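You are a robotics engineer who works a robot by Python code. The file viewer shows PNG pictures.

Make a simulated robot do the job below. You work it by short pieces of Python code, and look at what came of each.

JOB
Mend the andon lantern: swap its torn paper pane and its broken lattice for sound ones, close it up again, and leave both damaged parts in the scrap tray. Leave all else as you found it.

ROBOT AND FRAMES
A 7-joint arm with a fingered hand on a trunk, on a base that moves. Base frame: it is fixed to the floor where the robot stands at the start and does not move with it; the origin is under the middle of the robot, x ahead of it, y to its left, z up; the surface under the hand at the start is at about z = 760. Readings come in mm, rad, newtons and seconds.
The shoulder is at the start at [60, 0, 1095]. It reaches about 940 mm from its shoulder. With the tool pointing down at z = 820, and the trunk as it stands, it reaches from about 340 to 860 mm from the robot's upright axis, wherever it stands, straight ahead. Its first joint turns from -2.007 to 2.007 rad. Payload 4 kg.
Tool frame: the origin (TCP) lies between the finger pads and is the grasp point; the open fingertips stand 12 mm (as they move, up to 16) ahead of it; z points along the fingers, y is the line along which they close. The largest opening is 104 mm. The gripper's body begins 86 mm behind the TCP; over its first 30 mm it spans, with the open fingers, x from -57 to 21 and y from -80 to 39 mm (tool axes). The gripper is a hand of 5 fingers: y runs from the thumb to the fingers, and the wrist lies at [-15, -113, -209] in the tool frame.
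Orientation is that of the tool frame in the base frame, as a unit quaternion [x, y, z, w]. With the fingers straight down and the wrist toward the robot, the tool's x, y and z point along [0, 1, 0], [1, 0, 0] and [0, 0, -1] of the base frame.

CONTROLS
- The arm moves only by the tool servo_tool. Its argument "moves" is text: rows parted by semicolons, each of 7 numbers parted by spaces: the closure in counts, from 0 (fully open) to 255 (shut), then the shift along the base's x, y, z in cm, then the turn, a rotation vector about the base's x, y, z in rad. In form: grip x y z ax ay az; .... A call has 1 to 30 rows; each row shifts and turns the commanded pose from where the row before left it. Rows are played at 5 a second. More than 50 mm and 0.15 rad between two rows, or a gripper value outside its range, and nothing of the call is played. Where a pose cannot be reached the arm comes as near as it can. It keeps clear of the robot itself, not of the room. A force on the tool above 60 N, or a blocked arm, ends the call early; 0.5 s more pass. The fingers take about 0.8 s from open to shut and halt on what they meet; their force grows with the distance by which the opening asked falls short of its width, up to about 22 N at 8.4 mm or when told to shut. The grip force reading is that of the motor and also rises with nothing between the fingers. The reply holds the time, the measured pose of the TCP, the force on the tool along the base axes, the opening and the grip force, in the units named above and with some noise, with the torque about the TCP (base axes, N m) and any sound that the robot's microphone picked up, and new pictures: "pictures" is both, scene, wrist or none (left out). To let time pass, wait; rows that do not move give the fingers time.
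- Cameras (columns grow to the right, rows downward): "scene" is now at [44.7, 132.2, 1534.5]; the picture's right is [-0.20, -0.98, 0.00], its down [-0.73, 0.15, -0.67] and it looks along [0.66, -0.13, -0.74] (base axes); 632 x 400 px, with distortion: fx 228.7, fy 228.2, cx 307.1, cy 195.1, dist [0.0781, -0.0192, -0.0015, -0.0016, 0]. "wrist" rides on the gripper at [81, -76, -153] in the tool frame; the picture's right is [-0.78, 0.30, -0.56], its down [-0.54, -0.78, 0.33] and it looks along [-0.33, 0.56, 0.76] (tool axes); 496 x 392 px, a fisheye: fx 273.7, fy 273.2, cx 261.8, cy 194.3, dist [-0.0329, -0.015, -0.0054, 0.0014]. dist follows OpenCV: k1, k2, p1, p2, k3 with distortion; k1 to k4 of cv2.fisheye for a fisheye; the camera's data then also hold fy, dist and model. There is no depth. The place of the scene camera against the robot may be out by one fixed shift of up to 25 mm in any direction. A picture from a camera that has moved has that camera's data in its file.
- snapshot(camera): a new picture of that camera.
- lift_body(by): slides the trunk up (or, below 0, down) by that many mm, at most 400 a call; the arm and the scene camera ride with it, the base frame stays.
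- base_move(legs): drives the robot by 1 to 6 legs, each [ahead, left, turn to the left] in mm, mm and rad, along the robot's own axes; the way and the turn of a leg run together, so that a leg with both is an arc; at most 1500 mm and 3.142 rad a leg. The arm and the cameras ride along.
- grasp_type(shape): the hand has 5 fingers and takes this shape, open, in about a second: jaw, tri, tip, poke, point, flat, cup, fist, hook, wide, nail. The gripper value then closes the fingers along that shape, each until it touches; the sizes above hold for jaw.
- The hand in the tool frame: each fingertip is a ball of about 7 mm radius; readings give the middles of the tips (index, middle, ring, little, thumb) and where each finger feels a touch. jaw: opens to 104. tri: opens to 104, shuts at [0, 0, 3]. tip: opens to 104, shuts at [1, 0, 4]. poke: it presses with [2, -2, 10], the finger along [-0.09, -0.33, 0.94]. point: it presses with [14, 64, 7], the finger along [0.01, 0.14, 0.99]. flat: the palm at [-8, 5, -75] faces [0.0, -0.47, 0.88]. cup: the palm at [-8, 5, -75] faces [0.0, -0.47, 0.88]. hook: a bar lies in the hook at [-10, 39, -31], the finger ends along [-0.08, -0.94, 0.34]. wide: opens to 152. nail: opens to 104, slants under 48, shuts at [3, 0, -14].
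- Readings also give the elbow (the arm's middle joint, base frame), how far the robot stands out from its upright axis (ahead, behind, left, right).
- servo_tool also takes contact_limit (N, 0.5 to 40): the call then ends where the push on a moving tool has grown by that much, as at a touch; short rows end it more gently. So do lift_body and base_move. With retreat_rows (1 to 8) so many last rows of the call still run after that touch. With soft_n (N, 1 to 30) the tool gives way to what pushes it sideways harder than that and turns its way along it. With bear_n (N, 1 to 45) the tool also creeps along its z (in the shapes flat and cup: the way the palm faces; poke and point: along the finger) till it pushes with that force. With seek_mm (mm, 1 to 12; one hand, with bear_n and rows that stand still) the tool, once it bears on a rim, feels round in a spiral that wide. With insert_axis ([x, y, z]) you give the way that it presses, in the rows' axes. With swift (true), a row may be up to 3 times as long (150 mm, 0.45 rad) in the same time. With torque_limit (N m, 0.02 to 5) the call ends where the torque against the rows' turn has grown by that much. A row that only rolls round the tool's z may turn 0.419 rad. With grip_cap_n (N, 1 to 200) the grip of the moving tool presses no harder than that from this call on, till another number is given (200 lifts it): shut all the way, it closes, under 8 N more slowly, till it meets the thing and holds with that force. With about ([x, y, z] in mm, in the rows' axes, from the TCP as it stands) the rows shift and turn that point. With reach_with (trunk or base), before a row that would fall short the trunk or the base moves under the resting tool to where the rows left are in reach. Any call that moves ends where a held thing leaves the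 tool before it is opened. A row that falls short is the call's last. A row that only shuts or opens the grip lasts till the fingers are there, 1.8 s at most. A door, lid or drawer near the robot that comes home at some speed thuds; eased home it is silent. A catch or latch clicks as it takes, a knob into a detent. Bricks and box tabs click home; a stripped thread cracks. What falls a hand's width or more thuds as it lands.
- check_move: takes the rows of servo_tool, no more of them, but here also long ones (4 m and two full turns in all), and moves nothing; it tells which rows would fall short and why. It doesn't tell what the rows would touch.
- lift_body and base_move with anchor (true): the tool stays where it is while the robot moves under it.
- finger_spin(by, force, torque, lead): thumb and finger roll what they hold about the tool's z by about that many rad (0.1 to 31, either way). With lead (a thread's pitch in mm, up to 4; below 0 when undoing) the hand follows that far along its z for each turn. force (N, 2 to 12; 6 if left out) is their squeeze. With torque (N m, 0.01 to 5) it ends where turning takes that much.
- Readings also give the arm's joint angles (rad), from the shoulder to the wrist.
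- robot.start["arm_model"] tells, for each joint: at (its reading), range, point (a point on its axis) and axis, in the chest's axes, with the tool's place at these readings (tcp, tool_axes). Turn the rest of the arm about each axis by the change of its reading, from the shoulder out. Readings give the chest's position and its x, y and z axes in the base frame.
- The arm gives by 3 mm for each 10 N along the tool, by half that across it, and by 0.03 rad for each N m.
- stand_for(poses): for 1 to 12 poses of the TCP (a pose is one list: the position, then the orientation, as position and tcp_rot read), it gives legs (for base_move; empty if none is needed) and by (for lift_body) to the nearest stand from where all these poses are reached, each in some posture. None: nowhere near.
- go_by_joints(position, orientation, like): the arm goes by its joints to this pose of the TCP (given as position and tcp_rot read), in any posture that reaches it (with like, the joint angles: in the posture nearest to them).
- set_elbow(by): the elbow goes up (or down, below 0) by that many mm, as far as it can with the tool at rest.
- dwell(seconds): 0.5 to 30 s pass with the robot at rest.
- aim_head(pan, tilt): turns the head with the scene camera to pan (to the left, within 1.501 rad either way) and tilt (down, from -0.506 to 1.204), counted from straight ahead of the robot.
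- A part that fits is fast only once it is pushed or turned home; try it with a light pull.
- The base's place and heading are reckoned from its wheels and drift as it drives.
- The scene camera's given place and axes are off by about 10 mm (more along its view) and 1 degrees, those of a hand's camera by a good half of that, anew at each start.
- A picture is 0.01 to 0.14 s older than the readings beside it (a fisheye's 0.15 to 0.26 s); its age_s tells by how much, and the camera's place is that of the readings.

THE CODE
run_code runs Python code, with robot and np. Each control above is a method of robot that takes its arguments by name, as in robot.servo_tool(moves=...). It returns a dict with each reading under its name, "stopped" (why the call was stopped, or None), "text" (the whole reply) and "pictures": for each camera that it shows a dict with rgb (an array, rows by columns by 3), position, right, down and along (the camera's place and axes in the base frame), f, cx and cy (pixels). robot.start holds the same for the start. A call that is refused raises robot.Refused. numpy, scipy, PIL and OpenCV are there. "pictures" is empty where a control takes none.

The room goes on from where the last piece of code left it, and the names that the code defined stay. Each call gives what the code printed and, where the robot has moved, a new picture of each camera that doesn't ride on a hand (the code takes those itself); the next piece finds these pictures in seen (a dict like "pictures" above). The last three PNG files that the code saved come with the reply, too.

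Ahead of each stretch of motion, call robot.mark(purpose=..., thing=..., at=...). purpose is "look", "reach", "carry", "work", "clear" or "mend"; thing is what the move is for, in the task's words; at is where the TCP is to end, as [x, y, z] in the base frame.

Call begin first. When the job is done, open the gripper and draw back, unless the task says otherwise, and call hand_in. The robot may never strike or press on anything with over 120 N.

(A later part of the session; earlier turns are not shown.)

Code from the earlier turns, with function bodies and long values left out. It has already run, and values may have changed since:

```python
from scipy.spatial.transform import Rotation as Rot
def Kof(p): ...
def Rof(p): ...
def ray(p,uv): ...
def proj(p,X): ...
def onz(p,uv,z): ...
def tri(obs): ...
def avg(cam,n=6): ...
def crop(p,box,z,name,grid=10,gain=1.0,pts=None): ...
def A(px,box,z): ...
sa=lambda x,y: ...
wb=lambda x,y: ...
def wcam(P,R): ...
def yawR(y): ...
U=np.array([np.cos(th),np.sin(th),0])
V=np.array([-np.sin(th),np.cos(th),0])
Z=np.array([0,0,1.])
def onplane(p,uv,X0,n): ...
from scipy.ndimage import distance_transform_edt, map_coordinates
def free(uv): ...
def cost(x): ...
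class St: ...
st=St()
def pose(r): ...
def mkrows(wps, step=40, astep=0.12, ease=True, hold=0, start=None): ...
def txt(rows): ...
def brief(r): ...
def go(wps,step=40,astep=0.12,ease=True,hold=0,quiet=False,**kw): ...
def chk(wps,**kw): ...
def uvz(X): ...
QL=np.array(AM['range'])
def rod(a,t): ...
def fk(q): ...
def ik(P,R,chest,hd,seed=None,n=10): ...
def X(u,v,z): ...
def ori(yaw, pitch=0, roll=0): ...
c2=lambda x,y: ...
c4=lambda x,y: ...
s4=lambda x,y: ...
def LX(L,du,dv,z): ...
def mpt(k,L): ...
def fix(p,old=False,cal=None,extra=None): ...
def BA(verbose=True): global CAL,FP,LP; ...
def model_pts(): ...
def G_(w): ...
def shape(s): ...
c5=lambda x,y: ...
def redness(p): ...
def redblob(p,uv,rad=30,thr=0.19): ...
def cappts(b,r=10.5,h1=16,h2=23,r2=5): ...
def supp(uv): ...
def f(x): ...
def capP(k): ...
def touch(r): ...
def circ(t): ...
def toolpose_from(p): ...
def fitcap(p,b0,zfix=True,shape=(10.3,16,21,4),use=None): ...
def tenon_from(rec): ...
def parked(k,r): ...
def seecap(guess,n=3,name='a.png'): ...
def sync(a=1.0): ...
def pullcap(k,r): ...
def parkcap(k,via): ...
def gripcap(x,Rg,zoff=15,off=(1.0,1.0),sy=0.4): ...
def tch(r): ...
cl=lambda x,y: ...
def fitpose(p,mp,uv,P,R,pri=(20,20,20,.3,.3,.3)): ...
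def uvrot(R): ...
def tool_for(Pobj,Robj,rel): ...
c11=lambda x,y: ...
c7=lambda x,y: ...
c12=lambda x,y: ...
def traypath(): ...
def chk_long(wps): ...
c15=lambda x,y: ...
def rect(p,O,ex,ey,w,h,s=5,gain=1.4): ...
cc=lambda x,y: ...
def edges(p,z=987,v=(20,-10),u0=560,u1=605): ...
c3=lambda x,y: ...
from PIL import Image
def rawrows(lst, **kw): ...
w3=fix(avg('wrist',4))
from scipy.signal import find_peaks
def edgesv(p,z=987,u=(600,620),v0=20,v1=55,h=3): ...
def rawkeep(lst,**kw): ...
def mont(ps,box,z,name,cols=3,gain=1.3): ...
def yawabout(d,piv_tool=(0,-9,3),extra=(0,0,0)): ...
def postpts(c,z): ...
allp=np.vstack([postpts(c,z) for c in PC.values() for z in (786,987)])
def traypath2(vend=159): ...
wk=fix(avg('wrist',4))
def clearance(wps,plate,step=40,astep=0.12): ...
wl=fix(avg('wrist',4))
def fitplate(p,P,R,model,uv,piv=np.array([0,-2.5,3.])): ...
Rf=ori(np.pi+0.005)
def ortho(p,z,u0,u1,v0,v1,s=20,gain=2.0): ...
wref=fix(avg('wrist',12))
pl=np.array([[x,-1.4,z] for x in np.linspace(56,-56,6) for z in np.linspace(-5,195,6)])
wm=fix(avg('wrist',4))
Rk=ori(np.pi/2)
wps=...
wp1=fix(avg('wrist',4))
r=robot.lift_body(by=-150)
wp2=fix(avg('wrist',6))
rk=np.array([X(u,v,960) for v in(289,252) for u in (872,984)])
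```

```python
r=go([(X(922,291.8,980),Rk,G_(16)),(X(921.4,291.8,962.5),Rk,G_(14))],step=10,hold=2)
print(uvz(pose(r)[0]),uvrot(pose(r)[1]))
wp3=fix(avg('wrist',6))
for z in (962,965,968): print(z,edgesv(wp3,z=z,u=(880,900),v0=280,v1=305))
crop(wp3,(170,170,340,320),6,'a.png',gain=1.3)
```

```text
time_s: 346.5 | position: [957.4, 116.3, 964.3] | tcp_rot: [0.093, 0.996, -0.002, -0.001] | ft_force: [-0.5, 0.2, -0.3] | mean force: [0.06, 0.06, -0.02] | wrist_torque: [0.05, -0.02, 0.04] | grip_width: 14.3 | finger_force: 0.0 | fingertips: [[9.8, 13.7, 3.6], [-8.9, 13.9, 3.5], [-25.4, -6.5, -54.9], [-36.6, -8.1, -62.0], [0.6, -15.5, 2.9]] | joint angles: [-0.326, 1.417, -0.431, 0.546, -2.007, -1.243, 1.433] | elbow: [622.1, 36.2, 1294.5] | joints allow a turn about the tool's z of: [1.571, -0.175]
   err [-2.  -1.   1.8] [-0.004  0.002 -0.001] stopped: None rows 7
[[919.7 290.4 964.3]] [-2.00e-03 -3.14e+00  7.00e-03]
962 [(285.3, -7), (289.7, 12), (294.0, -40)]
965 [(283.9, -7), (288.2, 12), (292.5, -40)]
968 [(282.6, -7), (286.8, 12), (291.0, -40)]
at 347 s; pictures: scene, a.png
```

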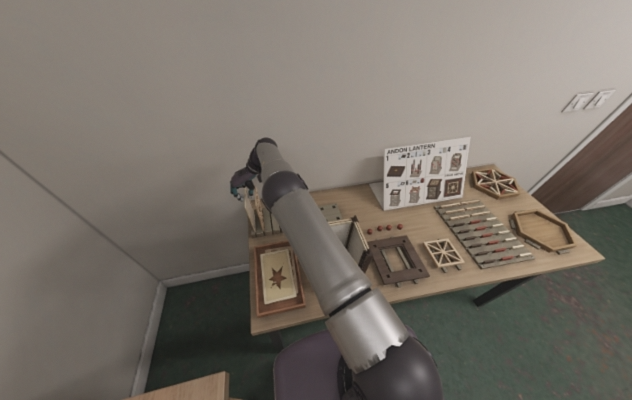

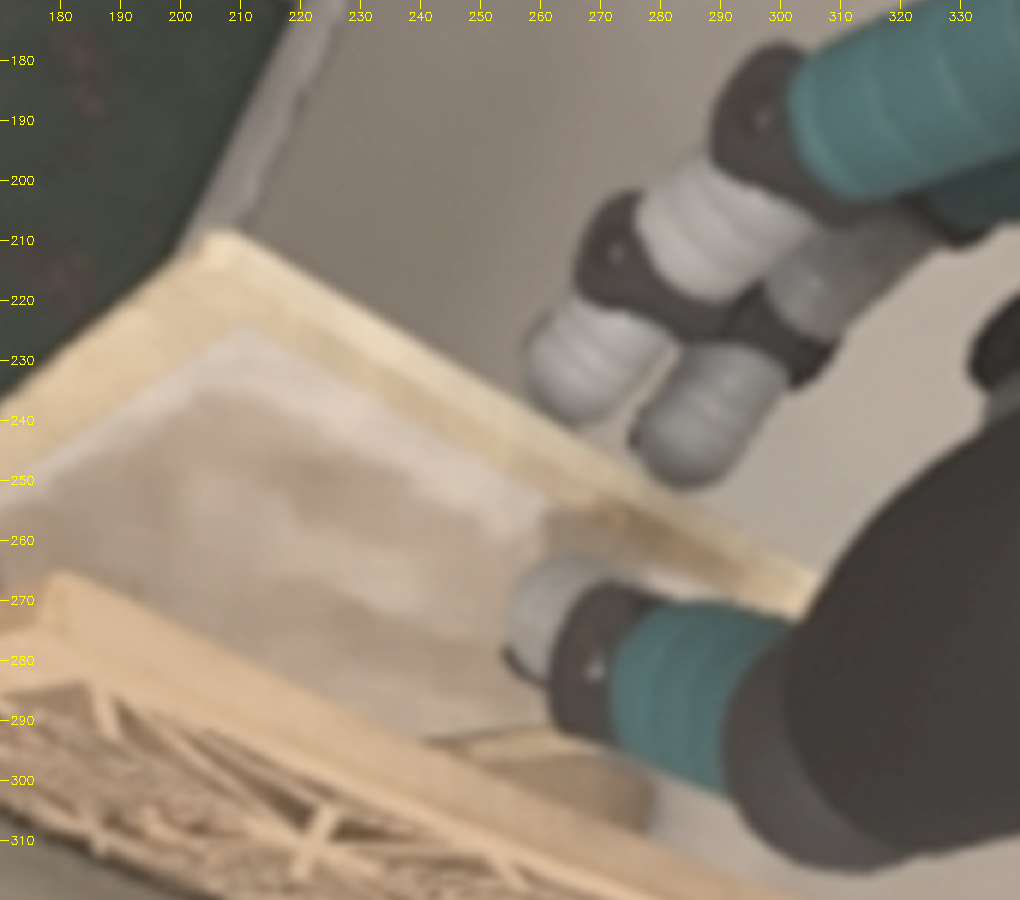

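```python
r=rawkeep([(G_(7),1.0,0.6,-0.8),(G_(7),0,0,0)])
r=rawkeep([(255,0,0,0)]*2,grip_cap_n=10)
print([l for l in r['text'].split('\n') if 'sound' in l or 'hear' in l])
Pgp,Rgp=pose(r)
wp4=fix(avg('wrist',4))
robot.mark(purpose='carry',thing='sound paper pane',at=[float(x) for x in X(581.5,-29.5,1195)])
r=rawkeep([(255,0,0,3),(255,0,0,7),(255,0,0,12),(255,0,0,14),(255,0,0,10),(255,0,0,0)])
wp5=fix(avg('wrist',6))
mont([wp4,wp5],(120,170,340,330),3,'a.png',cols=2)
path=[(X(880,262,1110),ori(1.75),255),(X(770,170,1215),ori(2.25),255),(X(650,50,1240),ori(2.85),255),(X(585,-24,1236),ori(np.pi-0.02),255),(X(581.5,-29.5,1222),Rf,255)]
print([(o[0],o[1],o[3]) for o in clearance(path,pl)])
chk_long(path+[(X(581.5,-29.5,984),Rf,255)])
```

```text
t 347.5 uvz [[920.4 291.8 963.1]] F [[0.2 0.4 0.3]] mean None w 10.7 f 13.2 stop None
  tips [[7.7, 9.1, 3.4], [-8.3, 10.0, 2.4], [-24.9, -7.5, -58.0], [-35.9, -7.9, -65.1], [0.3, -5.1, 1.0]] touch [[7.6, 3.7, 1.8], [-9.0, 3.9, 1.7], None, None, [1.5, -0.1, 1.4]]
t 348.3 uvz [[920.7 292.1 963.5]] F [[ 0.7 -0.3  0.5]] mean [[ 0.1 -0.   0.4]] w 7.7 f 10.2 stop None
  tips [[7.7, 9.1, 3.4], [-9.7, 9.0, 3.1], [-25.5, -5.9, -63.5], [-36.5, -6.8, -70.2], [-0.2, -5.3, 0.1]] touch [[7.6, 2.9, 2.7], [-8.8, 4.1, 3.1], None, None, [1.3, 0.2, 2.0]]
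[]
t 349.8 uvz [[ 922.4  291.5 1009.3]] F [[-0.2 -0.1  0.2]] mean None w 7.7 f 10.2 stop None
  tips [[7.7, 9.1, 3.4], [-9.7, 9.0, 3.1], [-24.5, -4.3, -65.4], [-37.1, -4.8, -70.8], [0.8, -5.8, 0.8]] touch [[8.6, 3.0, 2.4], [-8.9, 2.7, 2.5], None, None, [1.6, -1.5, 1.7]]
[([917.0, 289.0, 1027.0], 272, 832), ([904.0, 280.0, 1062.0], 255, 868), ([889.0, 269.0, 1095.0], 235, 900), ([871.0, 255.0, 1123.0], 212, 928), ([850.0, 238.0, 1151.0], 183, 956), ([825.0, 218.0, 1177.0], 151, 982), ([800.0, 196.0, 1199.0], 119, 1004), ([775.0, 175.0, 1213.0], 90, 1018), ([752.0, 154.0, 1221.0], 65, 1026), ([730.0, 132.0, 1228.0], 44, 1033), ([707.0, 110.0, 1234.0], 31, 1038), ([685.0, 87.0, 1238.0], 32, 1042), ([662.0, 62.0, 1240.0], 35, 1045), ([637.0, 36.0, 1240.0], 35, 1045), ([608.0, 4.0, 1239.0], 34, 1044), ([586.0, -22.0, 1236.0], 31, 1041), ([582.0, -30.0, 1222.0], 17, 1027)]
every row is in reach
fingertips at the last pose, as now bent (base frame): [[555.0, -143.0, 982.0], [558.0, -126.0, 982.0], [574.0, -113.0, 1050.0], [576.0, -101.0, 1056.0], [571.0, -139.0, 984.0]]
at 350 s; pictures: scene, a.png
```

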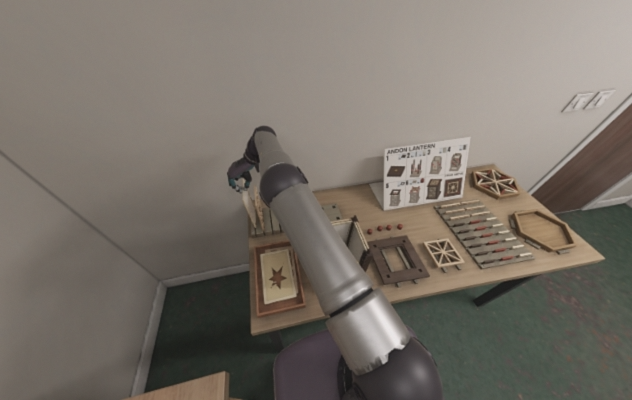

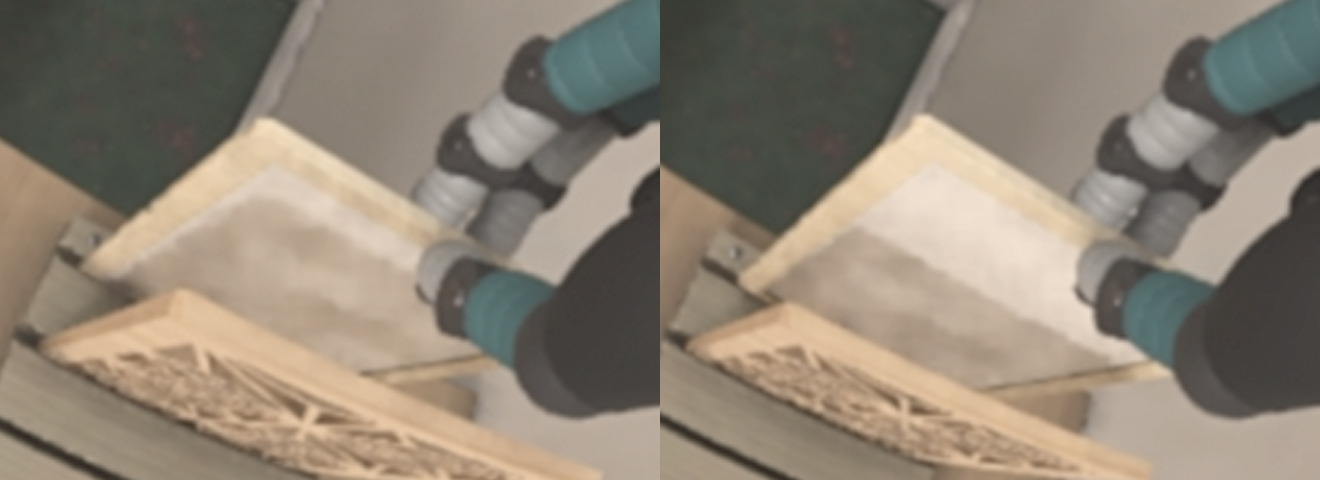

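```python
def boxclear(wps,pts,lo,hi,step=40,astep=0.12):
    rows,end=mkrows(wps,step,astep,True,0); P,R=st.P.copy(),st.R; out=[]
    lo=np.array(lo,float);hi=np.array(hi,float)
    for rw in rows:
        rw=np.array(rw,float).ravel()
        for k in range(3):
            P=P+rw[1:4]*10/3; R=Rot.from_rotvec(rw[4:7]/3)*R
            q=uvz(P+R.apply(pts)); out.append(np.linalg.norm(np.maximum(0,np.maximum(lo-q,q-hi)),axis=1).min())
    return round(min(out),1)
pld=np.array([[x,0,z] for x in np.linspace(57,-57,12) for z in np.linspace(-3,198,15)])
path=[(X(885,296,1060),ori(1.58),255),(X(800,290,1140),ori(1.7),255),(X(730,215,1215),ori(2.1),255),(X(650,70,1242),ori(2.75),255),(X(586,-22,1238),ori(np.pi-0.02),255),(X(581.5,-29,1222),Rf,255)]
print(boxclear(path,pld,(864,248,760),(979,255,968)),boxclear(path,pld,(565,-110,760),(726,50,1011)))
chk_long(path)
r=go(path,step=36,hold=2)
P,R=pose(r); print(uvz(P))
wq=fix(avg('wrist',12))
crop(wq,(130,190,340,330),5.5,'a.png',gain=1.4,pts=allp)
```

```text
37.9 13.0
every row is in reach
fingertips at the last pose, as now bent (base frame): [[555.0, -142.0, 1220.0], [558.0, -126.0, 1220.0], [574.0, -112.0, 1288.0], [576.0, -101.0, 1294.0], [571.0, -138.0, 1222.0]]
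time_s: 355.1 | position: [564.5, -136.0, 1225.3] | tcp_rot: [-0.64, 0.769, -0.001, -0.001] | ft_force: [-0.5, 0.1, -1.0] | mean force: [-0.13, -0.27, -0.25] | wrist_torque: [0.02, 0.02, -0.01] | grip_width: 4.0 | finger_force: 9.7 | fingertips: [[6.7, 7.2, 3.2], [-9.5, 8.5, 4.1], [-24.5, -4.0, -65.5], [-37.1, -4.8, -70.8], [0.0, -5.8, 2.3]] | touch: [[7.9, 4.1, 3.6], [-9.0, 2.8, 3.6], -, -, [0.9, -0.6, 4.0]] | joint angles: [-0.831, 0.677, -1.382, 1.696, -2.862, -1.859, -0.693] | elbow: [452.4, 116.3, 1511.9] | joints allow a turn about the tool's z of: [4.363, -2.094]
   err [-1.7 -0.5  3.3] [-0.003  0.    -0.003] stopped: None rows 21
[[ 579.9  -29.8 1225.3]]
at 355 s; pictures: scene, a.png
```

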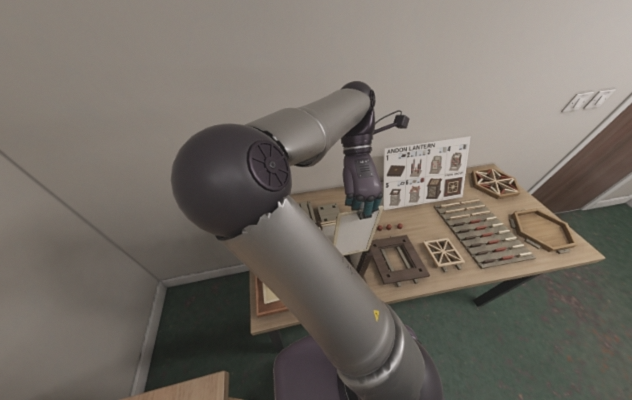

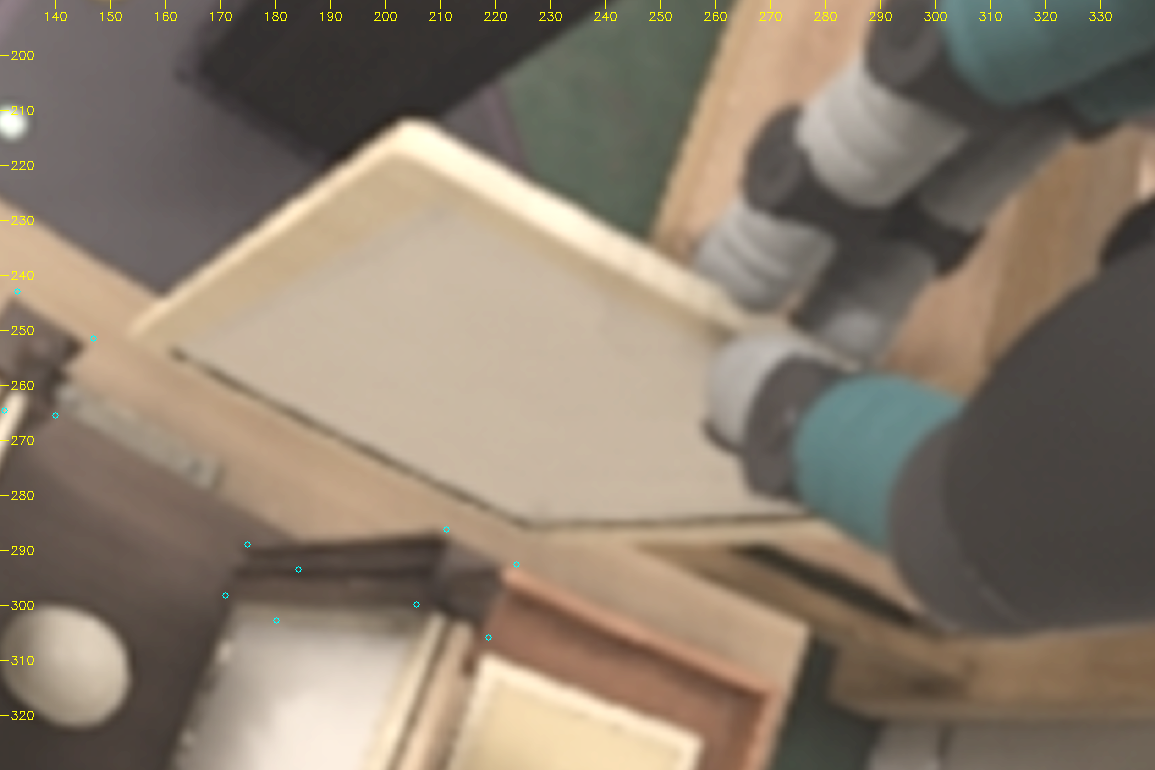

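```python
def prof_u(p,z,v,u0,u1,n=15,ch=None):
    us=np.arange(u0,u1,0.1); g=p['rgb'].astype(float).mean(2) if ch is None else ch; pr=0
    for vv in np.linspace(v[0],v[1],n):
        uv=proj(p,us[:,None]*U+vv*V+z*Z); pr=pr+map_coordinates(g,[uv[:,1],uv[:,0]],order=3)/n
    return us,pr
def darkline(p,z,u0=560,u1=600,vs=(10,-5,-20,-35,-50,-62)):
    out=[]
    for v in vs:
        us,pr=prof_u(p,z,(v-6,v+6),u0,u1)
        from scipy.ndimage import gaussian_filter1d
        d2=gaussian_filter1d(pr,12,order=2); k=np.argmax(d2[20:-20])+20
        out.append((v,round(us[k],2)))
    return out
print('ref',darkline(wref,990.5,575,588))
print('now',darkline(wq,1037.3,555,595))
for nm,p in (('ref',wref),('now',wq)):
    print(nm,'R side ends',edges(p,v=(-101,-105),u0=565,u1=600),edges(p,v=(-94,-96),u0=585,u1=600),'L side ends',edges(p,v=(42.5,46),u0=565,u1=600),edges(p,v=(35,37),u0=585,u1=600))
    print('   v: ',edgesv(p,u=(600,615),v0=-112,v1=-85),edgesv(p,u=(600,615),v0=28,v1=52))
Image.fromarray(np.vstack([ortho(wref,990.5,560,605,-115,55,7,1.4),ortho(wq,1037.3,560,605,-115,55,7,1.4),ortho(wq,987,560,605,-115,55,7,1.6)])).save('b.png')
```

```text
ref [(10, np.float64(584.4)), (-5, np.float64(584.7)), (-20, np.float64(585.0)), (-35, np.float64(585.3)), (-50, np.float64(585.6)), (-62, np.float64(585.9))]
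now [(10, np.float64(569.2)), (-5, np.float64(569.8)), (-20, np.float64(570.3)), (-35, np.float64(570.8)), (-50, np.float64(571.4)), (-62, np.float64(571.7))]
ref R side ends [(np.float64(570.9), -18), (np.float64(589.0), -10), (np.float64(591.9), 35)] [(np.float64(588.7), -4), (np.float64(591.6), 31), (np.float64(596.7), 5)] L side ends [(np.float64(571.3), -6), (np.float64(574.7), 15), (np.float64(579.5), -17), (np.float64(590.8), 16)] [(np.float64(591.7), 18)]
   v:  [(-109.4, 16), (-106.5, 12), (-99.7, -36), (-97.0, 38), (-92.4, -41), (-89.3, 3)] [(34.1, 12), (38.4, -23), (41.2, 24)]
now R side ends [(np.float64(569.8), -17), (np.float64(588.1), -11), (np.float64(591.4), 29)] [(np.float64(590.8), 25)] L side ends [(np.float64(569.7), -7), (np.float64(572.4), -8), (np.float64(590.8), 9)] [(np.float64(587.1), -4), (np.float64(590.9), 12)]
   v:  [(-110.8, 14), (-107.1, 14), (-100.7, -30), (-97.9, 34), (-93.3, -40), (-89.9, 3)] [(30.8, 7), (34.7, -24), (37.9, 17), (43.7, -9), (50.3, 18)]
at 355 s; pictures: b.png
```

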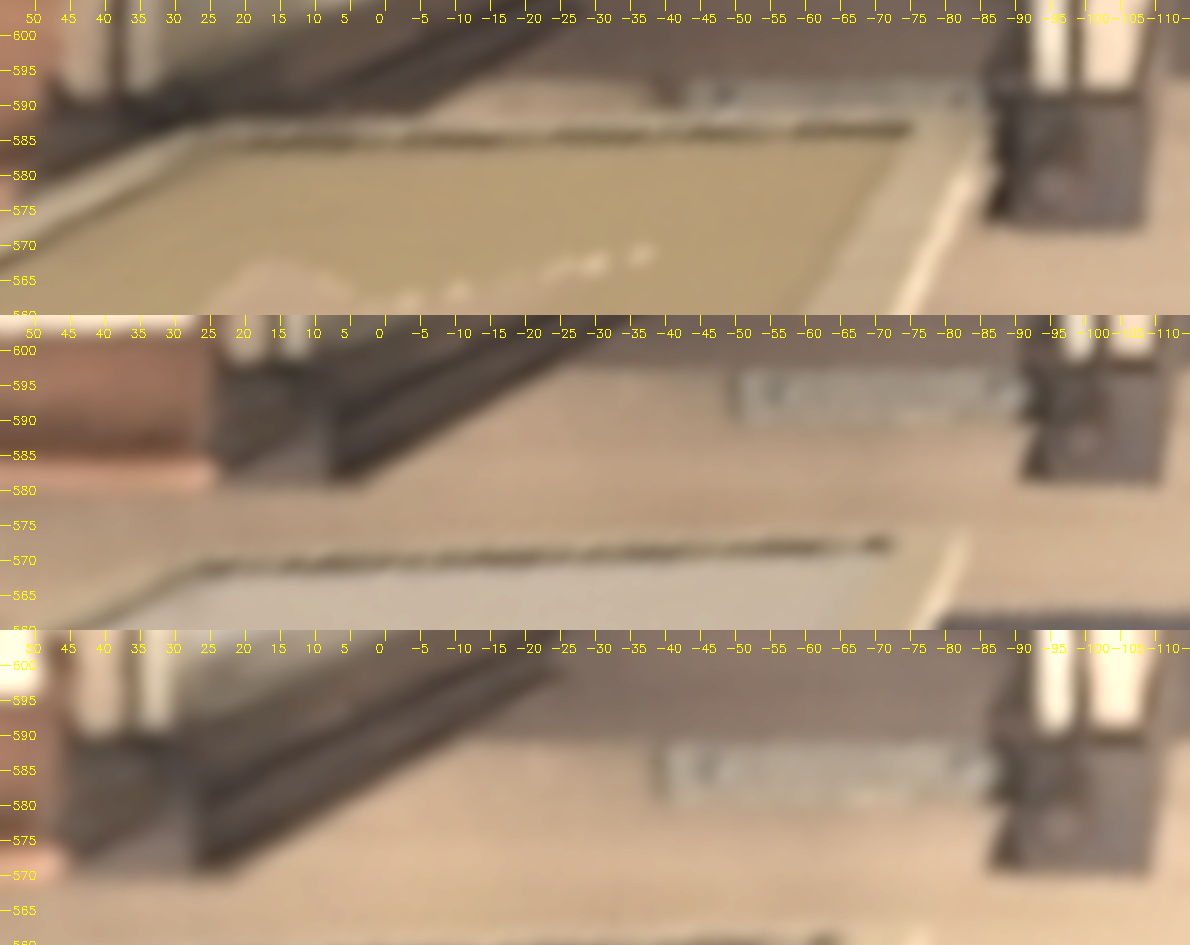

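```python
def adj(du=0,dv=0,dz=0,pitch=0,roll=0,yaw=0):
    # pitch>0: lower edge to +U ; roll>0: lower edge to +V ; about the TCP
    dR=Rot.from_rotvec(-pitch*V+roll*U+yaw*Z)
    return (st.P+du*U+dv*V+dz*Z,dR*st.R,st.g)
def panemeas(p,Ptcp,off=188.0,u0=565,u1=592,target=-6.3):
    z=uvz(Ptcp)[0,2]-off
    d=np.array(darkline(p,z,u0,u1),float); k=np.polyfit(d[:,0],d[:,1],1)
    eR=[e for e in edges(p,v=(-101,-105),u0=583,u1=600) if e[1]>15][0][0]; eR2=[e for e in edges(p,v=(-94,-96),u0=583,u1=600) if e[1]>12][0][0]
    eL=[e for e in edges(p,v=(38.5,43),u0=586,u1=598) if e[1]>4]; eL2=[e for e in edges(p,v=(32,34),u0=586,u1=598) if e[1]>4]
    print('dark',d[:,1],'at L/R ends',np.polyval(k,[26,-87]).round(2),'side ends R',eR,eR2,'L',eL,eL2)
    print('v',edgesv(p,u=(600,615),v0=-104,v1=-88),edgesv(p,u=(600,615),v0=28,v1=46))
    return z
wp_=adj(du=3.2,dv=-2.0,dz=-33,pitch=0.054,roll=-0.015,yaw=-0.033)
r=go([wp_],step=10,hold=3,contact_limit=4)
P,R=pose(r); print(uvz(P))
wq2=fix(avg('wrist',12)); z=panemeas(wq2,P)
Image.fromarray(np.vstack([ortho(wref,990.5,560,605,-115,55,7,1.4),ortho(wq2,z,560,605,-115,55,7,1.4),ortho(wq2,987,560,605,-115,55,7,1.6)])).save('b.png')
```

```text
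time_s: 357.2 | position: [568.8, -138.8, 1190.3] | tcp_rot: [-0.63, 0.776, -0.027, 0.011] | ft_force: [-0.4, -0.1, 0.0] | mean force: [0.08, -0.21, -0.21] | wrist_torque: [0.02, -0.03, 0.01] | grip_width: 3.9 | finger_force: 10.1 | fingertips: [[6.7, 7.2, 3.2], [-9.5, 8.5, 4.1], [-24.5, -4.0, -65.5], [-37.1, -4.8, -70.8], [0.0, -5.8, 2.3]] | touch: [[8.2, 2.8, 4.3], [-9.9, 2.8, 4.4], -, -, [1.3, -0.5, 4.0]] | joint angles: [-0.826, 0.71, -1.363, 1.763, -2.794, -1.744, -0.667] | elbow: [463.6, 120.1, 1501.7] | joints allow a turn about the tool's z of: [4.189, -2.094]
   err [-0.2 -0.8  1.3] [-0.003 -0.001  0.006] stopped: None rows 8
[[ 584.6  -31.8 1190.3]]
dark [589.8 589.9 589.8 589.7 589.6 589.4] at L/R ends [590.01 589.35] side ends R 591.5 591.9 L [(np.float64(591.0), 15)] [(np.float64(591.0), 17)]
v [(-101.2, -31), (-98.3, 31), (-93.9, -37), (-90.7, 3)] [(29.6, 13), (33.8, -24), (36.8, 18), (43.5, 17)]
at 357 s; pictures: scene, b.png
```

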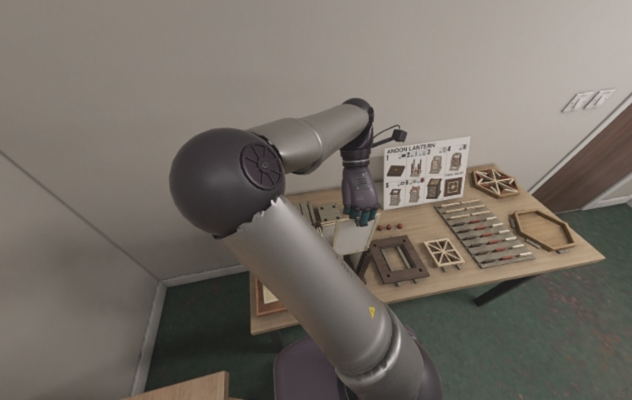

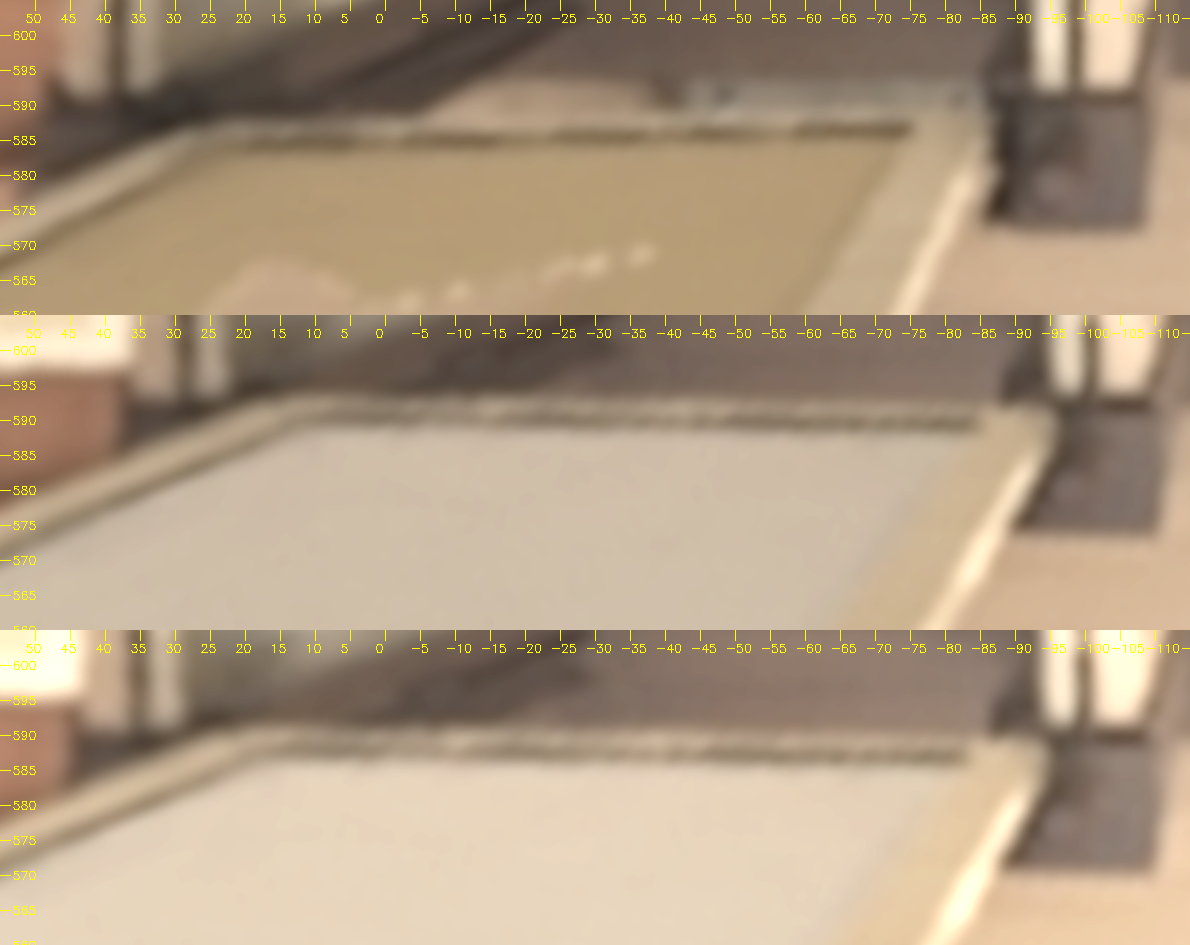

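```python
Pq,Rq=toolpose_from(wq) if False else (None,None)
print(uvz(R.apply([0,0,190.])),uvz(R.apply([100,0,0.])))
mont([wq,wq2],(140,200,300,310),4,'a.png',cols=2)
print(r['text'][:900])
```

```text
[[  10.5   -3.5 -189.7]] [[  -2.2 -100.     1.7]]
time_s: 357.2
position: [568.8, -138.8, 1190.3]
tcp_rot: [-0.63, 0.776, -0.027, 0.011]
ft_force: [-0.4, -0.1, 0.0]
mean force: [0.08, -0.21, -0.21]
wrist_torque: [0.02, -0.03, 0.01]
grip_width: 3.9
finger_force: 10.1
shape: tri
fingertips: [[6.7, 7.2, 3.2], [-9.5, 8.5, 4.1], [-24.5, -4.0, -65.5], [-37.1, -4.8, -70.8], [0.0, -5.8, 2.3]]
touch: [[8.2, 2.8, 4.3], [-9.9, 2.8, 4.4], -, -, [1.3, -0.5, 4.0]]
joint angles: [-0.826, 0.71, -1.363, 1.763, -2.794, -1.744, -0.667]
elbow: [463.6, 120.1, 1501.7]
joints allow a turn about the tool's z of: [4.189, -2.094]
trunk travel left (down, up): [-817.0, 173.0]
robot x, y, heading: [220.1, -4.0, -0.181]
stands out: [537.0, 276.0, 276.0, 276.0]
chest position: [220.7, -2.9, 1237.8]
chest axes: [[0.9825, -0.1863, -0.0012], [0.1863, 0.9825, -0.001], [0.0014, 0.0008, 1.0]]
head pan, tilt: [-0.197, 0.836]
at 357 s; pictures: a.png
```

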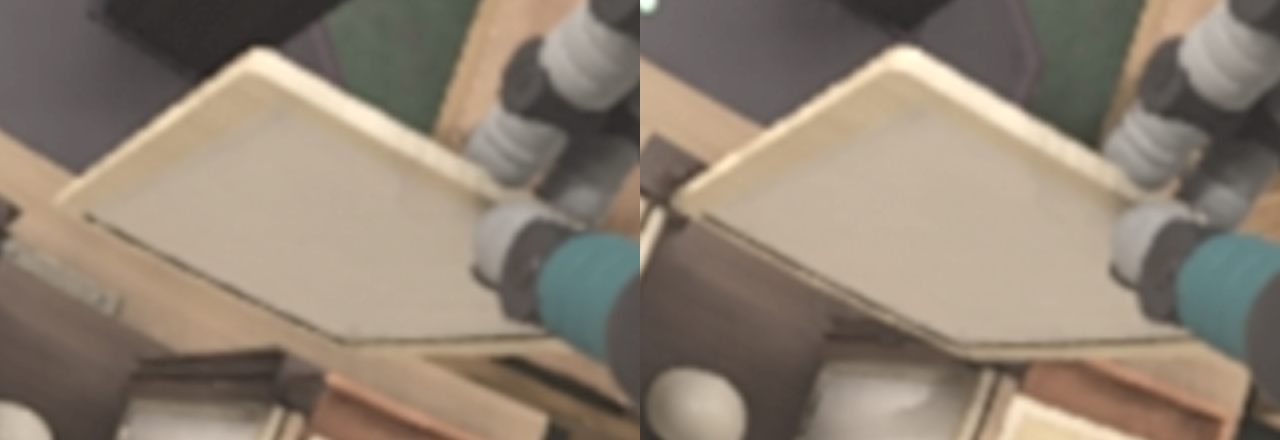

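```python
a1=adj(dv=-0.5,dz=1.5,roll=0.040); st0=(st.P.copy(),st.R)
a2=(a1[0],Rot.from_rotvec(0.024*V+0.006*Z)*a1[1],255)
r=go([a1,a2],step=10,astep=0.012,hold=3,contact_limit=4)
P,R=pose(r); print(uvz(P),uvz(R.apply([0,0,190.])))
wq3=fix(avg('wrist',12)); z=panemeas(wq3,P)
Image.fromarray(np.vstack([ortho(wref,990.5,560,605,-115,55,7,1.4),ortho(wq3,z,560,605,-115,55,7,1.4),ortho(wq3,987,560,605,-115,55,7,1.6)])).save('b.png')
mont([wq2,wq3],(140,200,300,310),4,'a.png',cols=2)
```

```text
time_s: 359.4 | position: [567.6, -137.4, 1191.3] | tcp_rot: [-0.628, 0.778, -0.004, 0.02] | ft_force: [0.2, 0.3, -0.1] | mean force: [0.19, 0.22, -0.27] | wrist_torque: [-0.04, 0.07, 0.0] | grip_width: 3.4 | finger_force: 10.0 | fingertips: [[7.6, 8.1, 3.3], [-9.5, 8.5, 4.1], [-24.5, -4.0, -65.5], [-37.1, -4.8, -70.8], [1.0, -6.1, 2.2]] | touch: [[8.0, 2.9, 3.6], [-9.1, 2.9, 4.0], -, -, [1.7, -0.5, 4.0]] | joint angles: [-0.785, 0.71, -1.337, 1.745, -2.791, -1.78, -0.691] | elbow: [465.0, 114.7, 1503.3] | joints allow a turn about the tool's z of: [4.189, -2.094]
   err [-1.3  1.1  0.8] [ 0.001 -0.003 -0.004] stopped: None rows 10
[[ 583.2  -30.6 1191.3]] [[   6.1    4.8 -189.8]]
dark [589.9 589.9 584.6 584.2 584.  583.9] at L/R ends [591.13 580.37] side ends R 592.1 592.4 L [(np.float64(591.5), 13)] [(np.float64(591.6), 15)]
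v [(-100.6, -33), (-97.9, 36), (-93.4, -41), (-90.2, 3)] [(30.8, 15), (34.9, -23), (38.0, 23), (43.9, 15)]
at 359 s; pictures: scene, b.png, a.png
```

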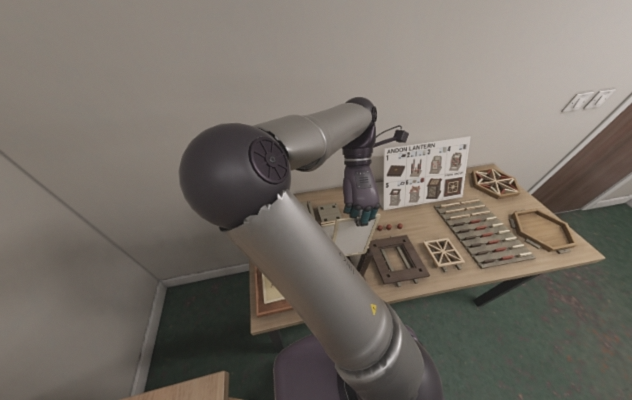

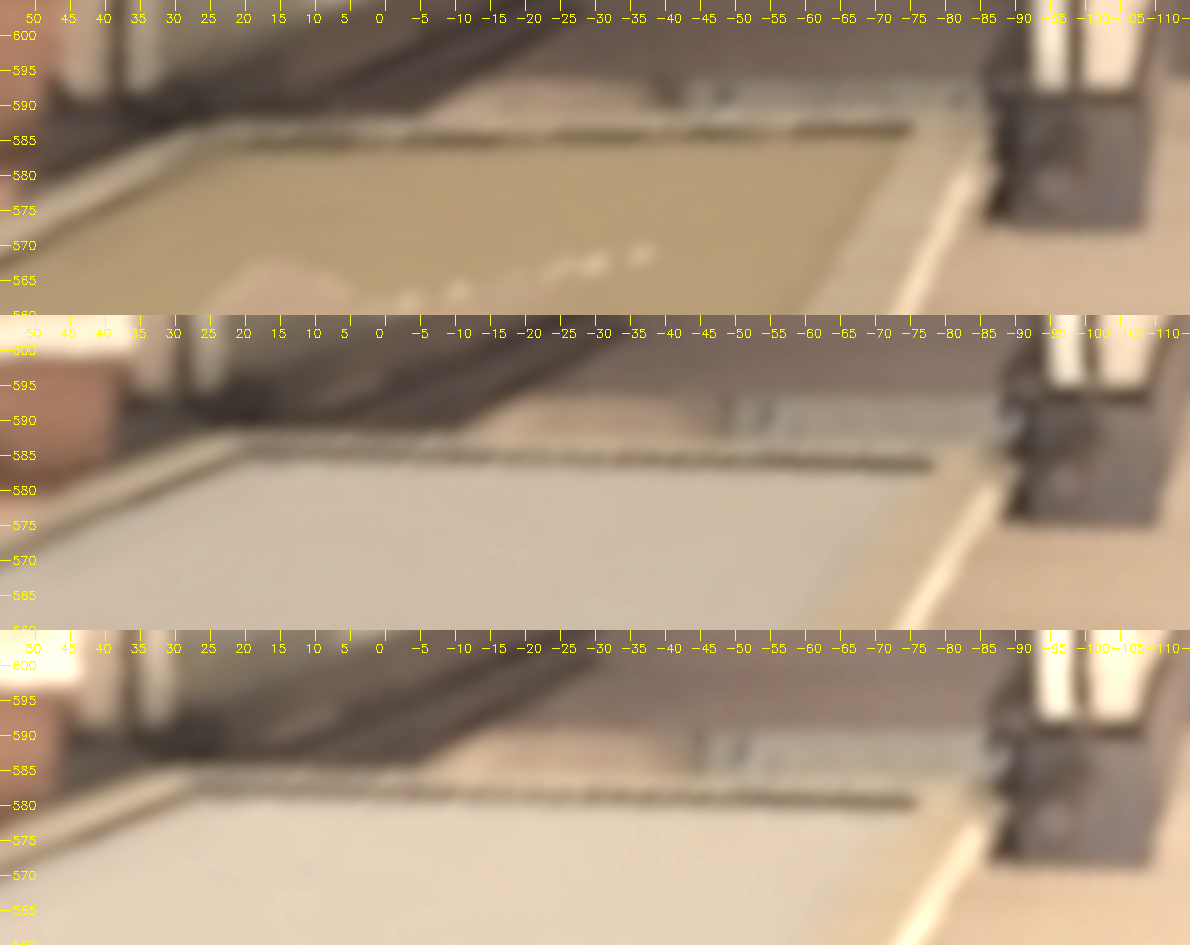

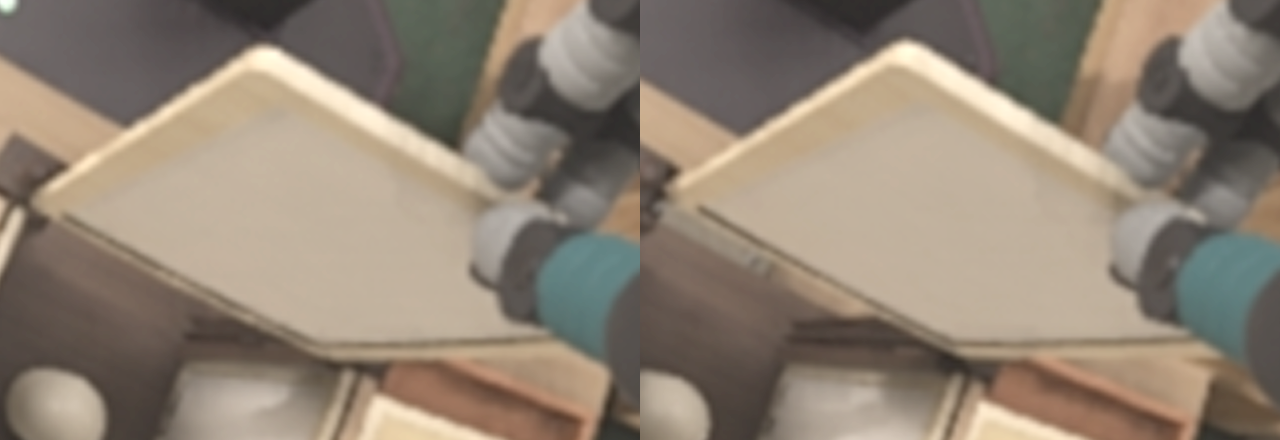

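```python
from scipy.ndimage import gaussian_filter1d
def darkline(p,z,u0=560,u1=600,vs=(10,-5,-20,-35,-50,-62)):
    out=[]
    for v in vs:
        us,pr=prof_u(p,z,(v-6,v+6),u0,u1); s=gaussian_filter1d(pr,3)
        base=np.median(s[:30]); k,_=find_peaks(-s,prominence=6); k=[i for i in k if s[i]<base-20]
        out.append((v,round(us[k[0]],2) if k else np.nan))
    return out
print(darkline(wref,990.5,572,595)); print(darkline(wq3,z,572,595))
r=go([adj(dz=-2.5,pitch=0.005,yaw=0.028)],step=10,astep=0.012,hold=3,contact_limit=4)
P,R=pose(r); print(uvz(P),uvz(R.apply([0,0,190.])))
wq4=fix(avg('wrist',12)); z=panemeas(wq4,P,u0=572,u1=595)
Image.fromarray(np.vstack([ortho(wref,990.5,560,605,-115,55,7,1.4),ortho(wq4,z,560,605,-115,55,7,1.4),ortho(wq4,987,560,605,-115,55,7,1.6)])).save('b.png')
```

```text
[(10, np.float64(584.7)), (-5, np.float64(584.8)), (-20, np.float64(585.0)), (-35, np.float64(585.4)), (-50, np.float64(585.8)), (-62, np.float64(586.2))]
[(10, np.float64(590.8)), (-5, nan), (-20, np.float64(584.7)), (-35, np.float64(584.4)), (-50, np.float64(584.2)), (-62, np.float64(584.0))]
time_s: 361.1 | position: [569.9, -136.9, 1187.3] | tcp_rot: [-0.64, 0.768, -0.006, 0.023] | ft_force: [-0.4, -0.6, -0.4] | mean force: [-0.2, -0.04, -0.12] | wrist_torque: [-0.02, 0.02, -0.01] | grip_width: 3.4 | finger_force: 10.0 | fingertips: [[7.6, 8.1, 3.3], [-9.5, 8.5, 4.1], [-24.5, -4.0, -65.5], [-37.1, -4.8, -70.8], [1.0, -6.1, 2.2]] | touch: [[7.6, 2.3, 4.3], [-8.8, 2.6, 3.9], -, -, [1.8, -1.2, 4.0]] | joint angles: [-0.792, 0.705, -1.332, 1.752, -2.798, -1.759, -0.71] | elbow: [467.3, 113.4, 1503.8] | joints allow a turn about the tool's z of: [4.189, -2.094]
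   err [ 1.   1.6 -0.7] [ 0.002 -0.005 -0.001] stopped: None rows 7
[[ 585.4  -29.7 1187.3]] [[   7.3    5.3 -189.8]]
dark [  nan   nan 585.3 585.5 585.8 585.9] at L/R ends [nan nan] side ends R 591.5 591.9 L [(np.float64(591.0), 14)] [(np.float64(591.6), 14)]
v [(-100.6, -30), (-97.8, 37), (-93.3, -43), (-90.2, 3)] [(31.0, 14), (35.3, -24), (38.4, 23), (44.0, 14)]
at 361 s; pictures: scene, b.png
```

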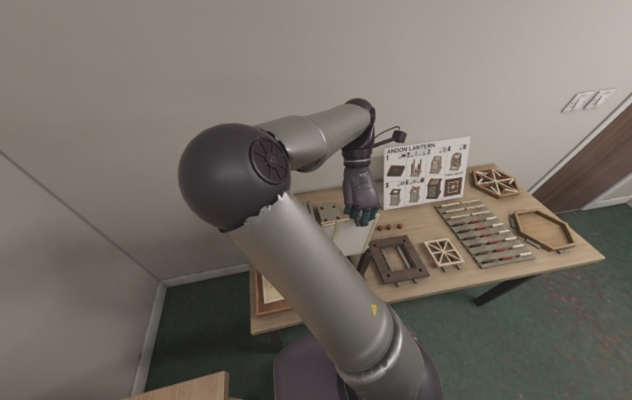

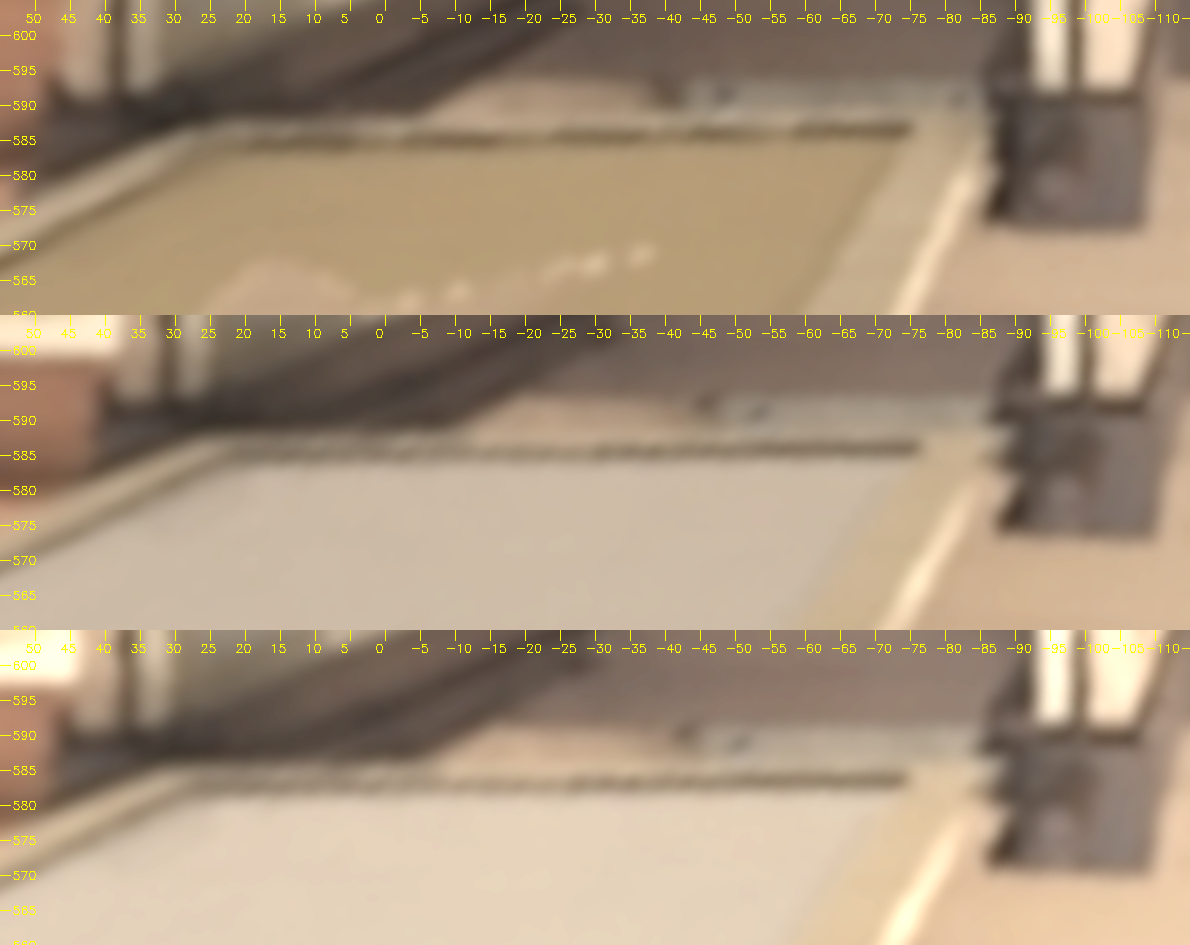

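```python
robot.mark(purpose='work',thing='sound paper pane',at=[float(x) for x in X(583.5,-30,985)])
r=rawkeep([(255,0,0,-1.5)]*8+[(255,0,0,0)]*3,contact_limit=2.6)
P,R=pose(r)
wq5=fix(avg('wrist',12)); z=panemeas(wq5,P,u0=572,u1=595)
Image.fromarray(np.vstack([ortho(wref,990.5,560,605,-115,55,7,1.4),ortho(wq5,z,560,605,-115,55,7,1.4),ortho(wq5,987,560,605,-115,55,7,1.6)])).save('b.png')
```

```text
t 362.8 uvz [[ 585.4  -32.1 1183.7]] F [[-0.4  0.   1.5]] mean None w 3.3 f 10.1 stop stopped in row 6: the force on the tool changed by as much as was asked; the commanded pose now lies on the row's line, as far along as the tool got
  tips [[7.6, 8.1, 3.3], [-9.2, 8.4, 4.3], [-24.5, -4.0, -65.5], [-37.1, -4.8, -70.8], [1.0, -6.1, 2.2]] touch [[8.4, 2.6, 3.3], [-8.3, 3.3, 3.9], None, None, [-0.6, -1.0, 4.4]]
dark [591.5 584.4 584.3 584.4 584.5 584.4] at L/R ends [589.28 581.39] side ends R 591.0 590.8 L [(np.float64(590.5), 13)] []
v [(-101.0, -32), (-98.3, 39), (-93.9, -45), (-90.8, 3)] [(39.5, 13), (43.6, -25)]
at 363 s; pictures: scene, b.png
```

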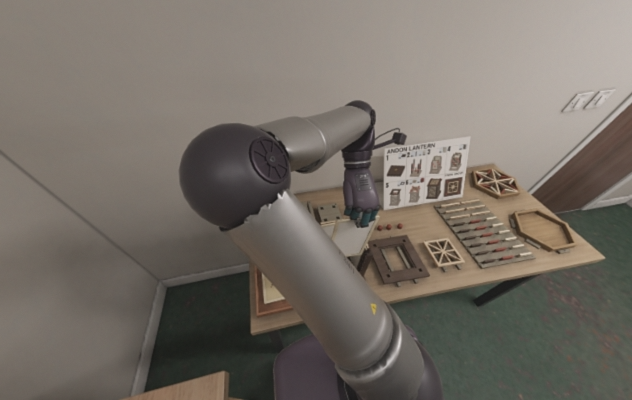

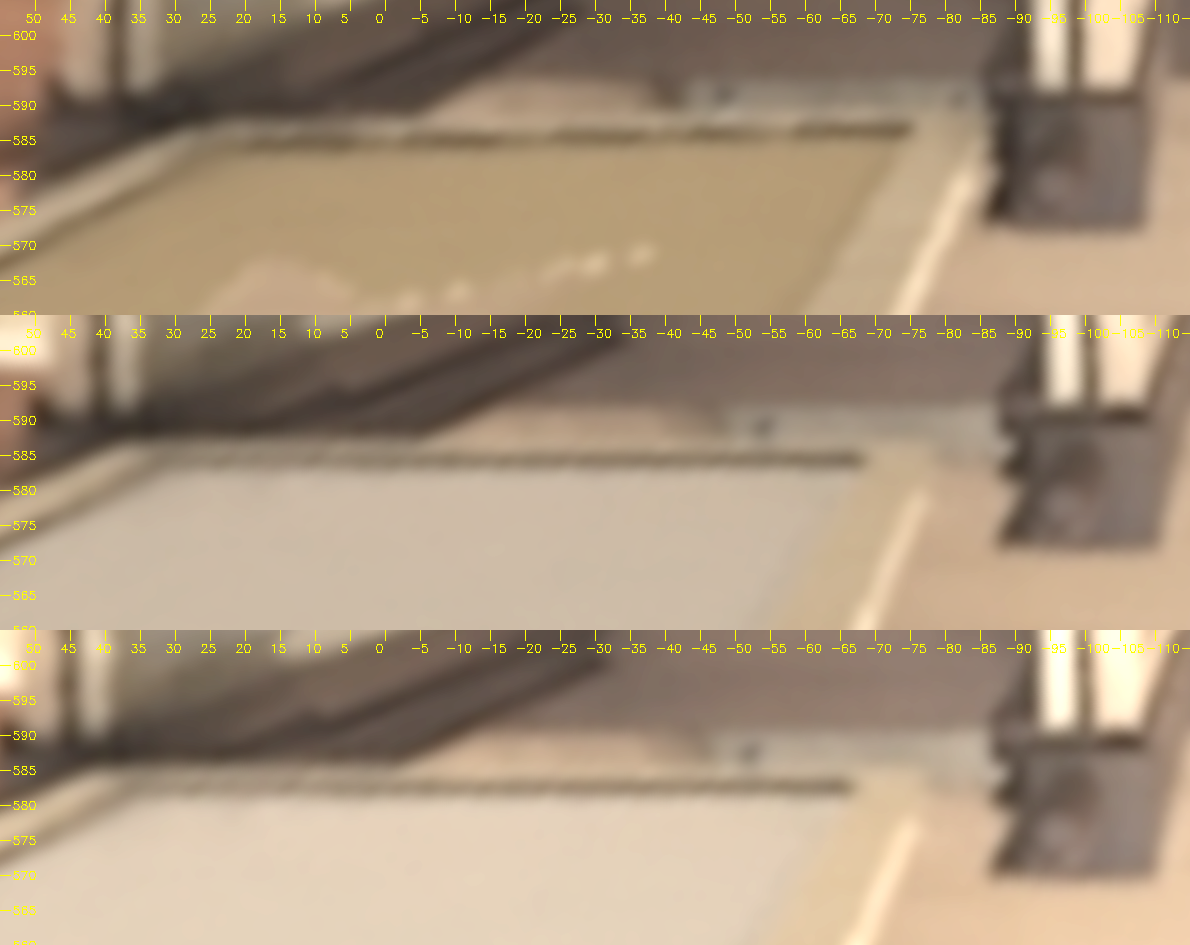

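```python
robot.mark(purpose='mend',thing='sound paper pane',at=[float(x) for x in X(585,-32,1191)])
a1=adj(dz=8.5,roll=-0.02)
a2=(a1[0],Rot.from_rotvec(-0.046*U-0.002*V)*a1[1],255)
r=go([a1,a2],step=5,astep=0.015,hold=4)
P,R=pose(r); print(uvz(P),uvz(R.apply([0,0,190.])))
def look_pane(off=190.5):
    P,R=pose(st.last); w=fix(avg('wrist',12)); z=uvz(P)[0,2]-off
    print('dark',darkline(w,z,572,595))
    print('ends R',edges(w,v=(-101,-105),u0=586,u1=598),'L',edges(w,v=(39.5,43),u0=586,u1=598))
    print('v',edgesv(w,u=(600,615),v0=-104,v1=-88),edgesv(w,u=(600,615),v0=26,v1=48))
    Image.fromarray(np.vstack([ortho(w,z,565,600,-115,55,7,1.4),ortho(w,z-9,565,600,-115,55,7,1.4),ortho(w,987,565,600,-115,55,7,1.6)])).save('b.png')
    return w
wq6=look_pane()
```

```text
time_s: 365.0 | position: [567.5, -137.9, 1191.9] | tcp_rot: [-0.64, 0.768, -0.028, -0.001] | ft_force: [0.7, 1.2, 0.6] | mean force: [0.12, 0.03, -0.29] | wrist_torque: [0.0, 0.02, -0.03] | grip_width: 3.6 | finger_force: 9.8 | fingertips: [[7.6, 8.1, 3.3], [-9.3, 8.4, 3.8], [-24.5, -4.0, -65.5], [-37.1, -4.8, -70.8], [0.4, -6.0, 2.5]] | touch: [[7.2, 3.1, 4.0], [-9.7, 3.2, 3.9], -, -, [-0.7, -1.1, 3.6]] | joint angles: [-0.845, 0.71, -1.361, 1.763, -2.822, -1.742, -0.665] | elbow: [456.9, 122.1, 1505.9] | joints allow a turn about the tool's z of: [4.189, -2.094]
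   err [-2.   1.3 -0.3] [ 0.001 -0.002 -0.001] stopped: None rows 10
[[ 583.2  -31.2 1191.9]] [[   8.    -7.1 -189.7]]
dark [(10, np.float64(590.4)), (-5, np.float64(584.4)), (-20, np.float64(584.5)), (-35, np.float64(584.7)), (-50, np.float64(585.1)), (-62, np.float64(585.4))]
ends R [(np.float64(589.0), -13), (np.float64(592.3), 33)] L [(np.float64(587.9), -5), (np.float64(591.2), 22)]
v [(-100.7, -32), (-97.8, 34), (-93.3, -39), (-90.1, 3)] [(30.8, 15), (34.8, -24), (38.0, 21), (43.6, -7), (47.0, 20)]
at 365 s; pictures: scene, b.png
```

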